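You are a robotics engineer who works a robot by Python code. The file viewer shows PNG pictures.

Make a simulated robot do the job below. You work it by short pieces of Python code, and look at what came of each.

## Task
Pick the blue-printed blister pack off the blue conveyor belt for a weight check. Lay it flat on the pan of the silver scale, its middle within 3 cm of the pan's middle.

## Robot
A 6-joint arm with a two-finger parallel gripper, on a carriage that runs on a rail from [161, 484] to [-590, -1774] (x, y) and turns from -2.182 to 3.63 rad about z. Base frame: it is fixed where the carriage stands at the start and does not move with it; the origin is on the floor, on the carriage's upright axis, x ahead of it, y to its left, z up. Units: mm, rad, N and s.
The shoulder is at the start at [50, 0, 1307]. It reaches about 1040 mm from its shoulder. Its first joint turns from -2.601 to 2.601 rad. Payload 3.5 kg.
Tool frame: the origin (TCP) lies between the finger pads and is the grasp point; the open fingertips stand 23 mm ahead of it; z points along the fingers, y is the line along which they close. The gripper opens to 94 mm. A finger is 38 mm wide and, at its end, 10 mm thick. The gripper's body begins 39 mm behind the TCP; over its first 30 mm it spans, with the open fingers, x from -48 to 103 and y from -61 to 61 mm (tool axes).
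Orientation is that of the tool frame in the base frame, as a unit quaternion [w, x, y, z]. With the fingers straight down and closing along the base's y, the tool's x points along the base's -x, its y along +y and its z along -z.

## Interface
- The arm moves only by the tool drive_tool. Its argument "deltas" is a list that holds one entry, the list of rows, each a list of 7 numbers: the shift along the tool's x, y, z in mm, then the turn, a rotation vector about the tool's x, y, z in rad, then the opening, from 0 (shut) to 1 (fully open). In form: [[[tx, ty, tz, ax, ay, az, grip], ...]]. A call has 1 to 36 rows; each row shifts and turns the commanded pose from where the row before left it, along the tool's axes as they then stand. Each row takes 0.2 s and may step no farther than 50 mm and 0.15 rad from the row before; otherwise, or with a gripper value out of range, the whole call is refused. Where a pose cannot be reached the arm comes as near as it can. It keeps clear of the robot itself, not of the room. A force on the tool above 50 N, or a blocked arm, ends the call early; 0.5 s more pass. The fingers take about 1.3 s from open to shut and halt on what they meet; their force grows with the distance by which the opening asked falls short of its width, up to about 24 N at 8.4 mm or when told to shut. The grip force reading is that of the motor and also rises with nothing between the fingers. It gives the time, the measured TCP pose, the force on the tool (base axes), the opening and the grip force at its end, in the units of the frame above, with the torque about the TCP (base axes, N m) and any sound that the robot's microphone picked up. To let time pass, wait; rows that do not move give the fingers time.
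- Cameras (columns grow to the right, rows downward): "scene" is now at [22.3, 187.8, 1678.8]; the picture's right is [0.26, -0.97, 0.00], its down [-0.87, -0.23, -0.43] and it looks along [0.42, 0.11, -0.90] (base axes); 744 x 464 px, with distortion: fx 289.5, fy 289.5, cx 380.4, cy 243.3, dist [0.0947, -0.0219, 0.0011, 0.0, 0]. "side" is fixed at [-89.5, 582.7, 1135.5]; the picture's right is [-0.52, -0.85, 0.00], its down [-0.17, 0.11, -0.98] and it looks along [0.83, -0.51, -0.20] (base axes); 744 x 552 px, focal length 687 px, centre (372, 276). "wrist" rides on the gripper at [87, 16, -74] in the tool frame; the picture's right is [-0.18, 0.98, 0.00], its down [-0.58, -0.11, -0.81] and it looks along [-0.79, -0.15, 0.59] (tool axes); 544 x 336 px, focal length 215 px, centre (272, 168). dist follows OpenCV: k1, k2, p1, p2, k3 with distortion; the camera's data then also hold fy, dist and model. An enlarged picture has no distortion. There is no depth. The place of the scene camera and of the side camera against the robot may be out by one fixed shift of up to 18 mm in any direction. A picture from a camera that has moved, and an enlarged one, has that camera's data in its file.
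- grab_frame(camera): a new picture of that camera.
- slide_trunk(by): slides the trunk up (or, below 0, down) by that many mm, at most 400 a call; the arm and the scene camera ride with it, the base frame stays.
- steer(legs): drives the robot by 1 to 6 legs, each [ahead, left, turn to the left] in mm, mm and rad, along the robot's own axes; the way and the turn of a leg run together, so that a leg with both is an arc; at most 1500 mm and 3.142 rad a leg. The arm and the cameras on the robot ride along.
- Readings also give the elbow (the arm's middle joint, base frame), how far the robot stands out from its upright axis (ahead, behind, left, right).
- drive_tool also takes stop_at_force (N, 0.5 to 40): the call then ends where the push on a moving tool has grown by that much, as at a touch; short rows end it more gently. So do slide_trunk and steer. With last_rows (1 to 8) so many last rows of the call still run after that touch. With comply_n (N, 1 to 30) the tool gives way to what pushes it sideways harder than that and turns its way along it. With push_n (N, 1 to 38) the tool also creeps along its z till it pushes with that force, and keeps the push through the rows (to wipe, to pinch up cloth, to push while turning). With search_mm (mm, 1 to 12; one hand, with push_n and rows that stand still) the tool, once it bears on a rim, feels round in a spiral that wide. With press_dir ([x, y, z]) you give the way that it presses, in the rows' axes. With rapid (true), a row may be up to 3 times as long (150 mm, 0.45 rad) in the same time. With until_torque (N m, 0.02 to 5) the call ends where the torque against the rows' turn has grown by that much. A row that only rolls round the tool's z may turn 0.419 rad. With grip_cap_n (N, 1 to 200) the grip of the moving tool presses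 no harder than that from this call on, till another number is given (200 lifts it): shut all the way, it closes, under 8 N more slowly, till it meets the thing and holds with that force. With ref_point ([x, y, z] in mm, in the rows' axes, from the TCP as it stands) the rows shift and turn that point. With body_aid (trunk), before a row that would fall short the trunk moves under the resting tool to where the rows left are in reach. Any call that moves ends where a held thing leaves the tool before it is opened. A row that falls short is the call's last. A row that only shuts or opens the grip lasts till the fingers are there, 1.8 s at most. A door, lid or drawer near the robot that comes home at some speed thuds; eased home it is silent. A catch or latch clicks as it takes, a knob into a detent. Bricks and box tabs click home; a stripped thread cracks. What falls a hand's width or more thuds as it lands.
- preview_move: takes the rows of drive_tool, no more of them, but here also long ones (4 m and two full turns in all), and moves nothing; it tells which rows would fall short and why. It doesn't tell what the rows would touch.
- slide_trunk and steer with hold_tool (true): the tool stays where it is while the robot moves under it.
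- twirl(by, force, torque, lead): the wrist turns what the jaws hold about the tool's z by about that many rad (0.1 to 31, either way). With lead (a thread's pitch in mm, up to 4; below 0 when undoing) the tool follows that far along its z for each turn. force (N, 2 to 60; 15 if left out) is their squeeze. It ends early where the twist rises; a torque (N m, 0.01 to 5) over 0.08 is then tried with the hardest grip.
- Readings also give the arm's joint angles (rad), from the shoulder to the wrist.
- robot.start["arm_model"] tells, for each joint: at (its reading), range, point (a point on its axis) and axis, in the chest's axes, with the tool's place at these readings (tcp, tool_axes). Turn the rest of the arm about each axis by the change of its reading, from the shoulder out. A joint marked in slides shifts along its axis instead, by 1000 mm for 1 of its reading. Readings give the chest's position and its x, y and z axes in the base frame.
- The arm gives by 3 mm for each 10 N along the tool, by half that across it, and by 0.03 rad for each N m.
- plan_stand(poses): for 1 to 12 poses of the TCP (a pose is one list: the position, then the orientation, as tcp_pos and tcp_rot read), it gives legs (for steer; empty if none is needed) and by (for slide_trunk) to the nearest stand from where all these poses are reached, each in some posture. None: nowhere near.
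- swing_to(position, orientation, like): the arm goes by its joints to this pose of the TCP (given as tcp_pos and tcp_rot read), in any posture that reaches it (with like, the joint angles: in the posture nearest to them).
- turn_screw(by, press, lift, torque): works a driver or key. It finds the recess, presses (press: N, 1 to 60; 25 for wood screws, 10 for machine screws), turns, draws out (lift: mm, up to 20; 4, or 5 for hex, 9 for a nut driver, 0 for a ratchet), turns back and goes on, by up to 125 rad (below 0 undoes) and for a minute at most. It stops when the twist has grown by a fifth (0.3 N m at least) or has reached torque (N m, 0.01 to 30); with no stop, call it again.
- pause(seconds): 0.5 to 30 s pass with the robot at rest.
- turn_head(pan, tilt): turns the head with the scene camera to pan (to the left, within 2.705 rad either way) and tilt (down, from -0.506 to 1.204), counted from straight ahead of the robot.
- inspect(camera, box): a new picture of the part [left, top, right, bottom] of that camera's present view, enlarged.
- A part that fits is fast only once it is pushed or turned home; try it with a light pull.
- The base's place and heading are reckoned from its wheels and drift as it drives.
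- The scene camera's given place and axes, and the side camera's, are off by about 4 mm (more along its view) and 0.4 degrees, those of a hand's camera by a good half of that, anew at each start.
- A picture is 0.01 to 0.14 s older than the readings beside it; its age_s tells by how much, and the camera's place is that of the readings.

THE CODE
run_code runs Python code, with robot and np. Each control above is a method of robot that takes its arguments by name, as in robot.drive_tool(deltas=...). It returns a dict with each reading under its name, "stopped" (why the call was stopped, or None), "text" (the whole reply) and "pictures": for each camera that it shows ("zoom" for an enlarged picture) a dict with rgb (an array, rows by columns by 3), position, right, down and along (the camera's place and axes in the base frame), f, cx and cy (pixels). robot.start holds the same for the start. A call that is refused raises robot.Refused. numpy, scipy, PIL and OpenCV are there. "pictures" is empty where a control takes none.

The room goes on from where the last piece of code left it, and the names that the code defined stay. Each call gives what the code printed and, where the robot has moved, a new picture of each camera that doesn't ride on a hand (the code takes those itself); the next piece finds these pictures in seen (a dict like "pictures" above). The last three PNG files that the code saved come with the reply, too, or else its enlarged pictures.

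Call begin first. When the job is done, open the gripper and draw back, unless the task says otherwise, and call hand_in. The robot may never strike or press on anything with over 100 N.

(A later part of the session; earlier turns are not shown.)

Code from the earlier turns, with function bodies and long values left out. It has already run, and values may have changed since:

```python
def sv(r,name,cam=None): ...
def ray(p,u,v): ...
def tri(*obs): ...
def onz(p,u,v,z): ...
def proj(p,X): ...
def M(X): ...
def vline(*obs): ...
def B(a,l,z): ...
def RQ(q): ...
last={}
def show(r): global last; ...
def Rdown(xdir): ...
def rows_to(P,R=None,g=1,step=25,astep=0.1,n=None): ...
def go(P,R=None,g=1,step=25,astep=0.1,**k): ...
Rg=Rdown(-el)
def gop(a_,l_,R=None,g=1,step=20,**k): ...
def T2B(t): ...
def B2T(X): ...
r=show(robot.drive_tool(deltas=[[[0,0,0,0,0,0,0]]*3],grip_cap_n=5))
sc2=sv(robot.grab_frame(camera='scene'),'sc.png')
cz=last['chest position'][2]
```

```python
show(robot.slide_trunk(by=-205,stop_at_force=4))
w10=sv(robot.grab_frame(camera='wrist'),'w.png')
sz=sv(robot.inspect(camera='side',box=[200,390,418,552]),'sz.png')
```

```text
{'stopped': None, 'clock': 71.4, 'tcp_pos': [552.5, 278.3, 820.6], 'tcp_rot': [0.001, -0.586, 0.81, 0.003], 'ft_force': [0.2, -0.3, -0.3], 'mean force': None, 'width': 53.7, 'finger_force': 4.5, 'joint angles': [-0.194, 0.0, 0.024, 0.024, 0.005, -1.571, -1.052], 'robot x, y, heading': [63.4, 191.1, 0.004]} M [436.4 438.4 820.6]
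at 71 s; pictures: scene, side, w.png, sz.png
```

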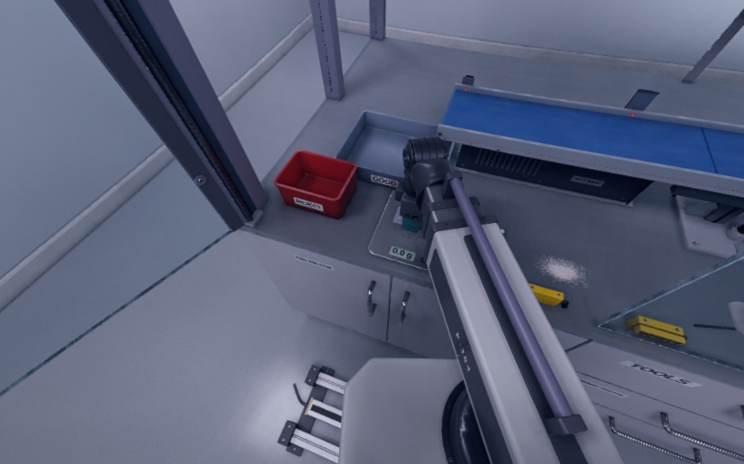

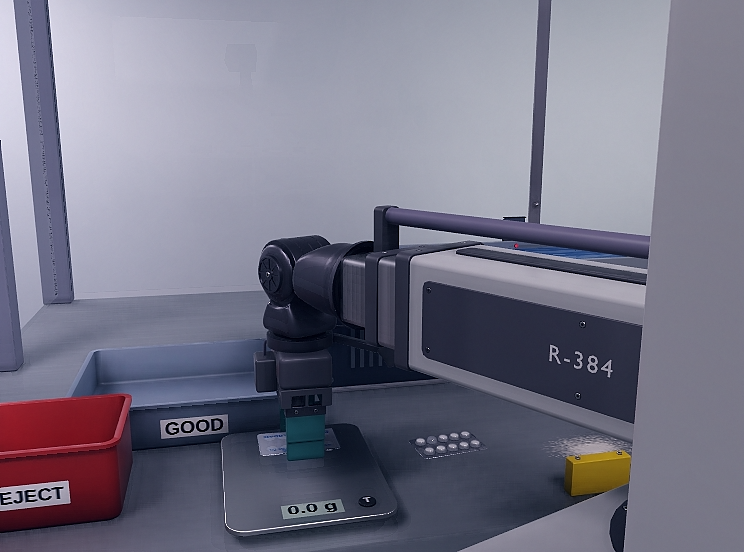

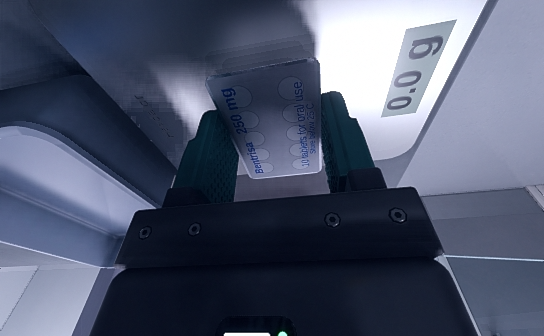

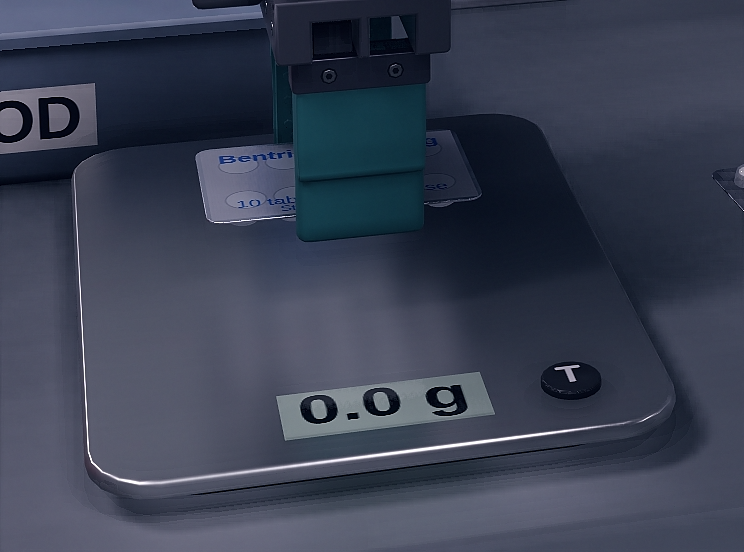

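```python
for nm,o in dict(disp=[(w10,414,68),(sz,385,405)]).items():
    X,e=tri(*o);print(nm,X,e,M(X))
show(robot.slide_trunk(by=-20,stop_at_force=2))
show(robot.pause(seconds=0.6))
sz=sv(robot.inspect(camera='side',box=[200,390,418,552]),'sz.png')
w10=sv(robot.grab_frame(camera='wrist'),'w.png')
```

```text
disp [468.  304.6 769.2] [3.2, 3.2] [348.  436.7 769.2]
{'stopped': None, 'clock': 73.2, 'tcp_pos': [552.4, 279.8, 798.8], 'tcp_rot': [0.001, -0.586, 0.81, 0.003], 'ft_force': [0.6, -0.2, -0.6], 'mean force': None, 'width': 53.7, 'finger_force': 4.5, 'joint angles': [-0.194, 0.0, 0.023, 0.023, 0.005, -1.571, -1.052], 'robot x, y, heading': [63.4, 191.1, 0.004]} M [435.9 439.8 798.8]
{'stopped': None, 'clock': 73.8, 'tcp_pos': [552.4, 279.8, 798.9], 'tcp_rot': [0.001, -0.586, 0.81, 0.003], 'ft_force': [-0.4, 0.7, -0.7], 'mean force': [-0.2, -0.36, -0.08], 'width': 53.7, 'finger_force': 4.4, 'joint angles': [-0.194, 0.0, 0.023, 0.023, 0.005, -1.571, -1.052], 'robot x, y, heading': [63.4, 191.1, 0.004]} M [435.9 439.8 798.9]
at 74 s; pictures: scene, side, sz.png, w.png
```

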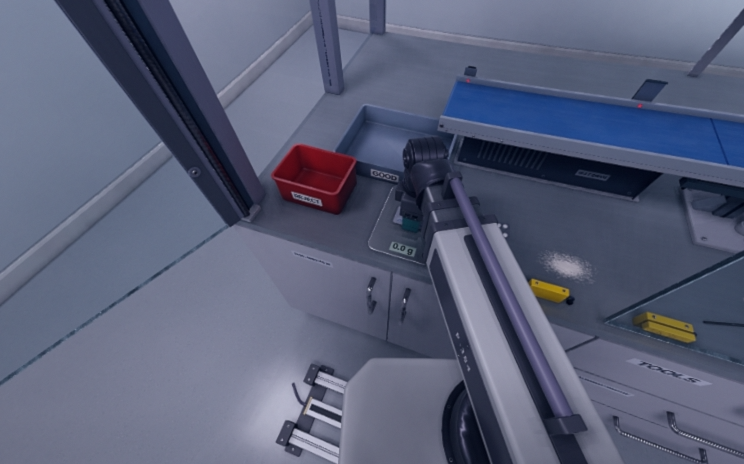

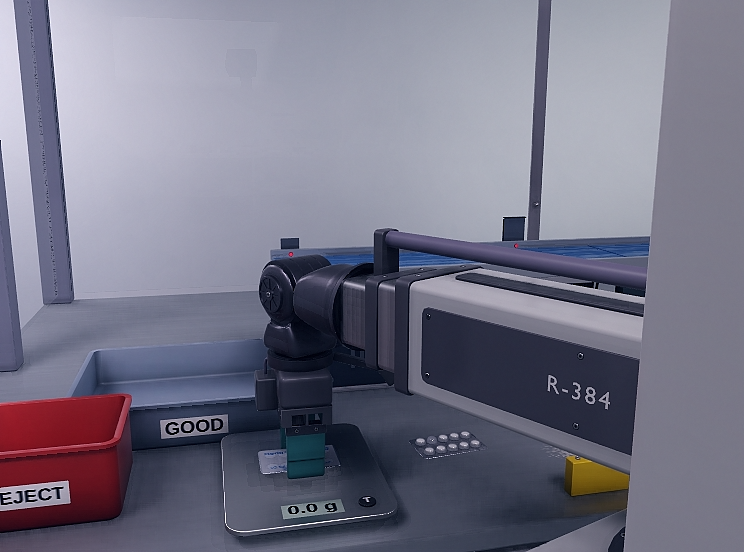

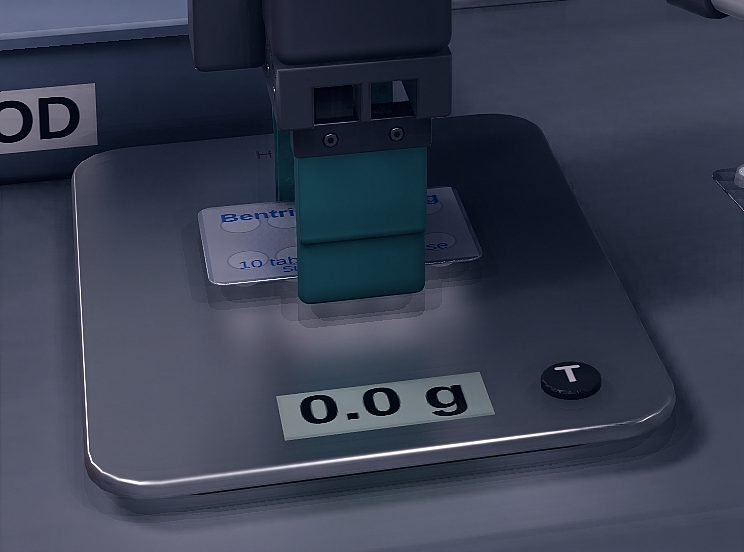

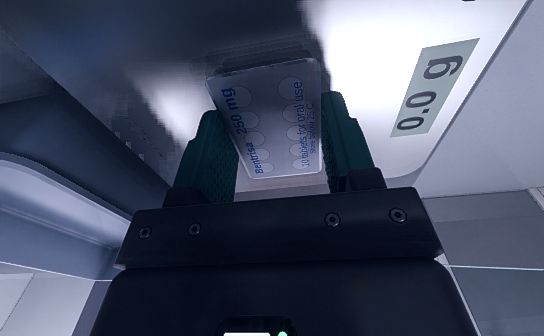

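```python
for i in range(5):
    r=robot.slide_trunk(by=-1.5,stop_at_force=1.5)
    r2=robot.pause(seconds=0.8)
    print(r['stopped'],r2['tcp_pos'],r2['mean force'],r2['width'])
    last=r2
    if r['stopped'] or r2['mean force'][2]>0.6 or r2['tcp_pos'][2]<793.6: break
sz=sv(robot.inspect(camera='side',box=[200,390,418,552]),'sz.png')
```

```text
None [551.6, 279.8, 796.1] [-0.04, 0.15, 0.21] 53.7
None [551.1, 278.8, 794.7] [0.04, -0.14, -0.18] 53.7
None [551.9, 279.6, 794.2] [0.21, -0.2, -0.33] 53.7
the force on the tool changed by as much as was asked; the commanded pose is now the measured one [551.6, 280.3, 793.5] [0.34, 0.09, 1.74] 53.7
at 80 s; pictures: scene, side, sz.png
```

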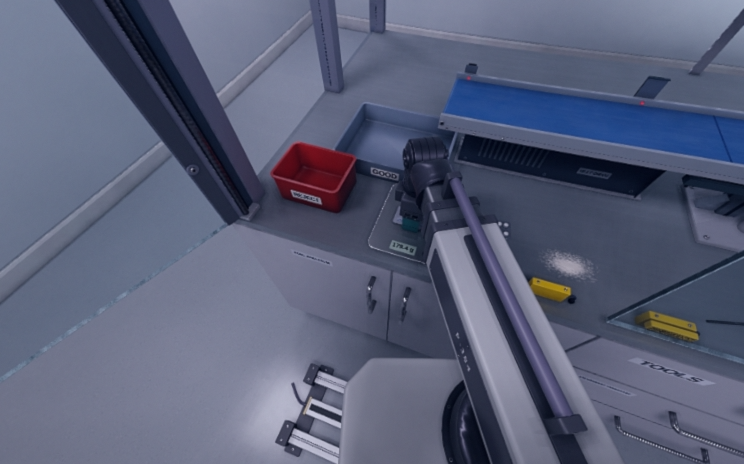

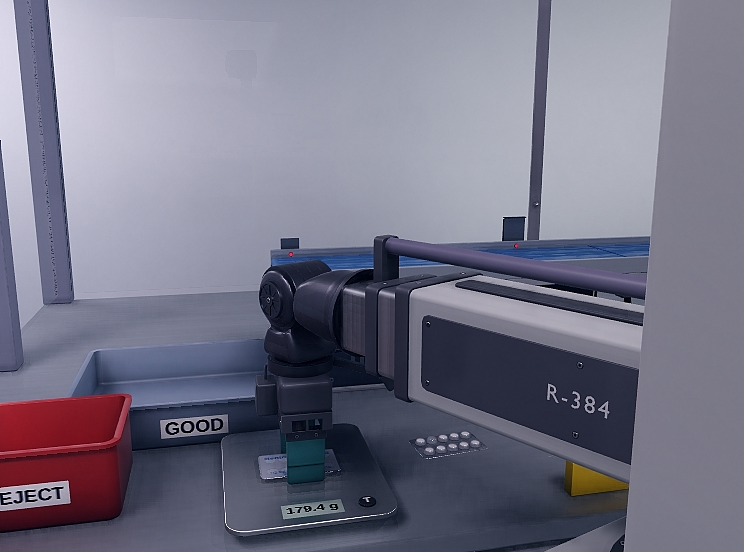

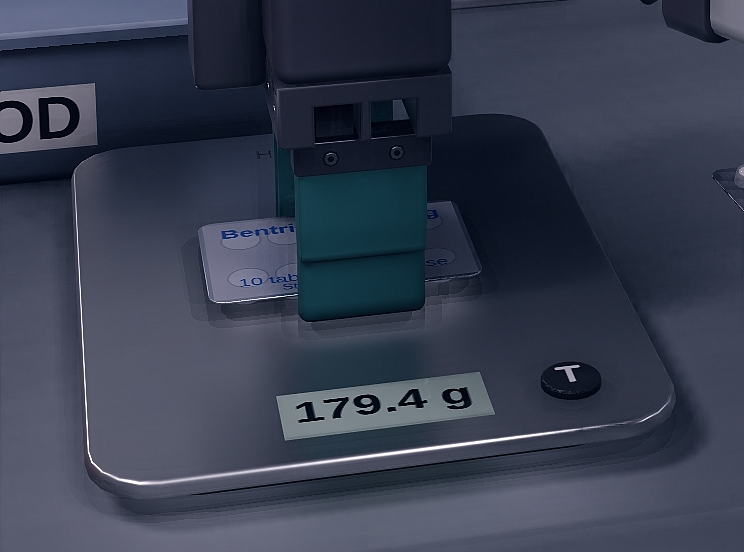

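```python
g1=72/94
show(robot.drive_tool(deltas=[[[0,0,0,0,0,0,g1]]*4]))
sv(robot.inspect(camera='side',box=[200,390,418,552]),'sz0.png')
if last['width']>65:
    show(robot.slide_trunk(by=90,stop_at_force=5))
sz=sv(robot.inspect(camera='side',box=[200,390,418,552]),'sz.png')
w11=sv(robot.grab_frame(camera='wrist'),'w.png')
```

```text
{'stopped': None, 'clock': 81.4, 'tcp_pos': [551.3, 280.5, 794.2], 'tcp_rot': [0.001, -0.586, 0.81, 0.002], 'ft_force': [-0.4, -0.8, 0.5], 'mean force': [-0.05, -0.13, 0.21], 'width': 71.7, 'finger_force': 0.0, 'joint angles': [-0.194, 0.0, 0.023, 0.023, 0.005, -1.571, -1.052], 'robot x, y, heading': [63.4, 191.1, 0.004]} M [434.6 440.2 794.2]
{'stopped': None, 'clock': 87.5, 'tcp_pos': [551.5, 279.2, 882.6], 'tcp_rot': [0.001, -0.586, 0.81, 0.002], 'ft_force': [0.3, -0.2, 0.0], 'mean force': None, 'width': 71.7, 'finger_force': 0.1, 'joint angles': [-0.194, 0.0, 0.023, 0.023, 0.005, -1.571, -1.052], 'robot x, y, heading': [63.4, 191.1, 0.004]} M [435.2 439.  882.6]
at 88 s; pictures: scene, side, sz0.png, sz.png, w.png
```

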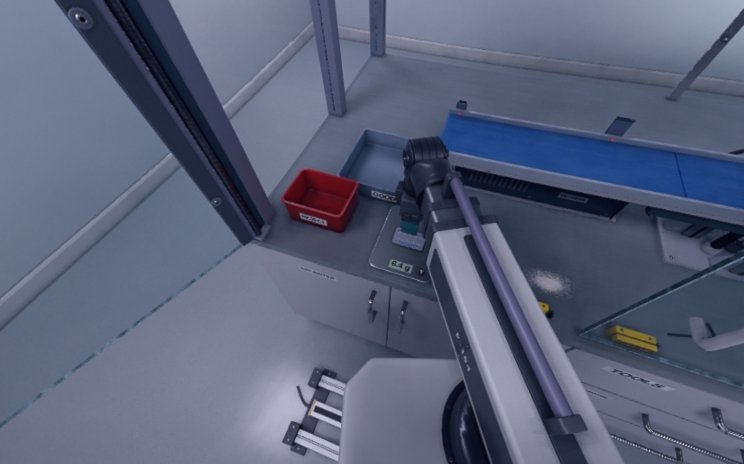

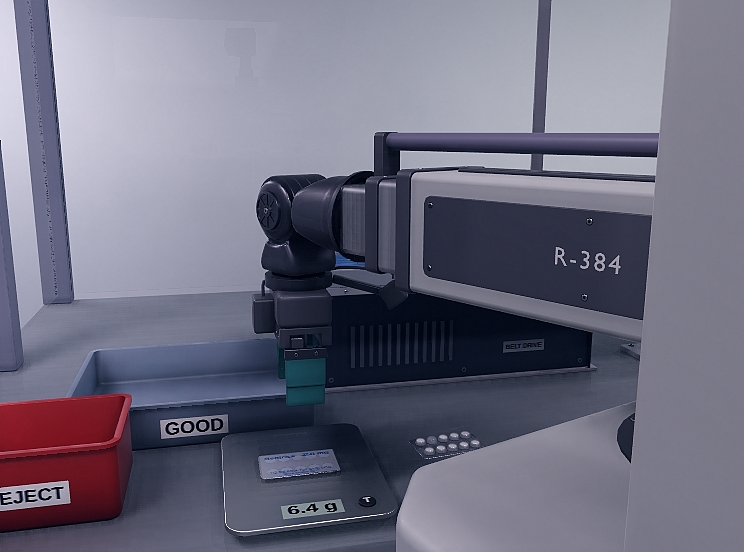

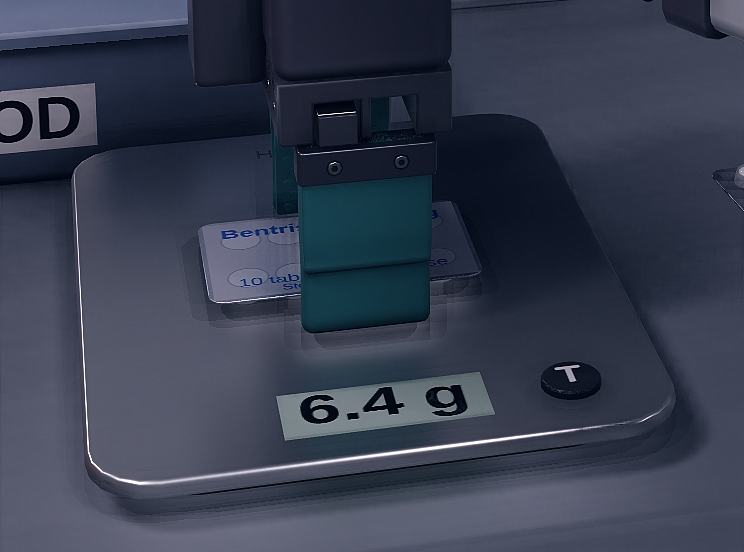

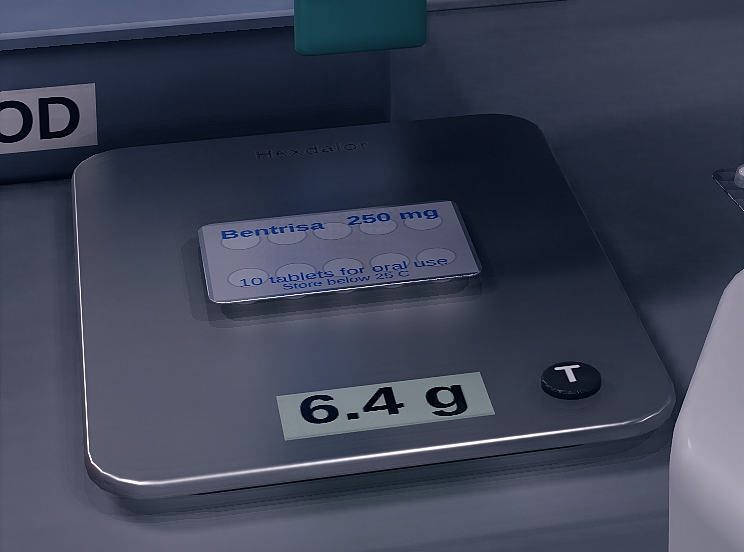

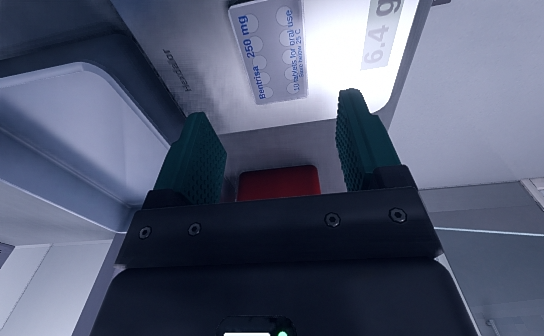

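```python
show(robot.slide_trunk(by=250))
show(robot.drive_tool(deltas=[[[0,0,0,0,0,0,1]]*2]))
show(robot.pause(seconds=1))
sz=sv(robot.inspect(camera='side',box=[200,390,418,552]),'sz.png')
pk=np.array([M(onz(sz,*u,779.5)) for u in [(197,225),(455,200),(484,273),(211,304)]])
pn=np.array([M(onz(sz,*u,773)) for u in [(70,153),(529,108),(688,414),(87,492)]])
print(pk,pn,pk.mean(0),pn.mean(0),np.linalg.norm((pk.mean(0)-pn.mean(0))[:2]))
```

```text
{'stopped': None, 'clock': 90.7, 'tcp_pos': [550.6, 279.4, 1132.9], 'tcp_rot': [0.001, -0.586, 0.81, 0.002], 'ft_force': [-0.5, 0.0, 0.1], 'mean force': None, 'width': 71.7, 'finger_force': 0.0, 'joint angles': [-0.194, 0.0, 0.023, 0.023, 0.005, -1.571, -1.052], 'robot x, y, heading': [63.4, 191.1, 0.004]} M [ 434.3  438.9 1132.9]
{'stopped': None, 'clock': 91.9, 'tcp_pos': [551.0, 279.8, 1131.5], 'tcp_rot': [0.001, -0.586, 0.81, 0.002], 'ft_force': [-0.4, 0.3, -0.8], 'mean force': [-0.12, 0.01, -0.13], 'width': 93.9, 'finger_force': 0.0, 'joint angles': [-0.194, 0.0, 0.023, 0.023, 0.005, -1.571, -1.052], 'robot x, y, heading': [63.4, 191.1, 0.004]} M [ 434.5  439.4 1131.5]
{'stopped': None, 'clock': 92.9, 'tcp_pos': [551.0, 279.8, 1131.5], 'tcp_rot': [0.001, -0.586, 0.81, 0.002], 'ft_force': [0.5, -0.7, 0.0], 'mean force': [0.13, -0.13, -0.05], 'width': 93.9, 'finger_force': 0.1, 'joint angles': [-0.194, 0.0, 0.023, 0.023, 0.005, -1.571, -1.052], 'robot x, y, heading': [63.4, 191.1, 0.004]} M [ 434.5  439.4 1131.5]
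[[458.4 485.7 779.5]
 [457.  399.4 779.5]
 [404.1 399.5 779.5]
 [403.8 485.2 779.5]] [[539.2 525.6 773. ]
 [539.9 356.4 773. ]
 [319.9 356.  773. ]
 [319.5 525.2 773. ]] [430.825 442.45  779.5  ] [429.625 440.8   773.   ] 2.040220576310291
at 93 s; pictures: scene, side, sz.png
```

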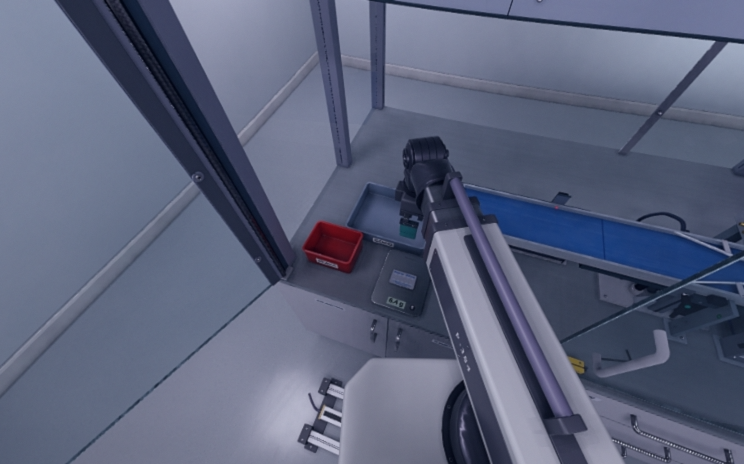

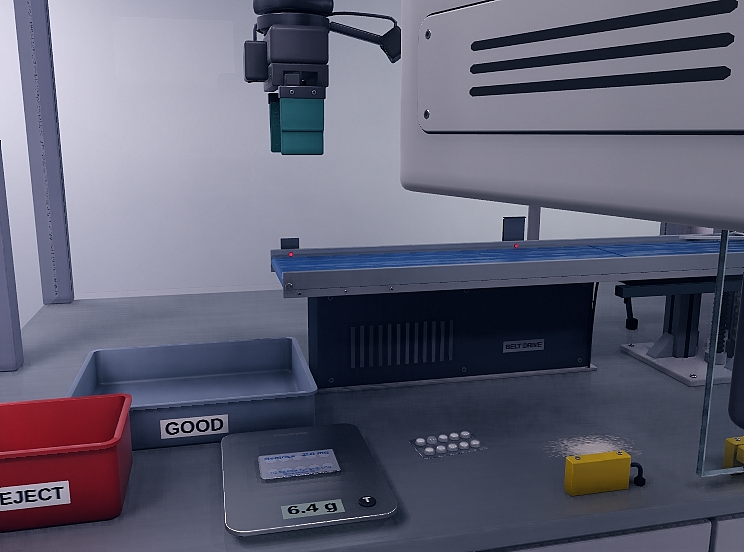

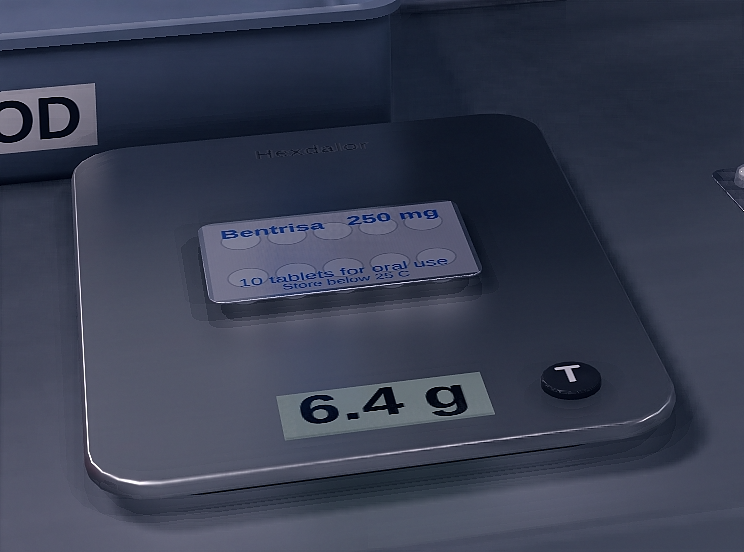

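Request:
hand_in()

```text
Handed in.
```

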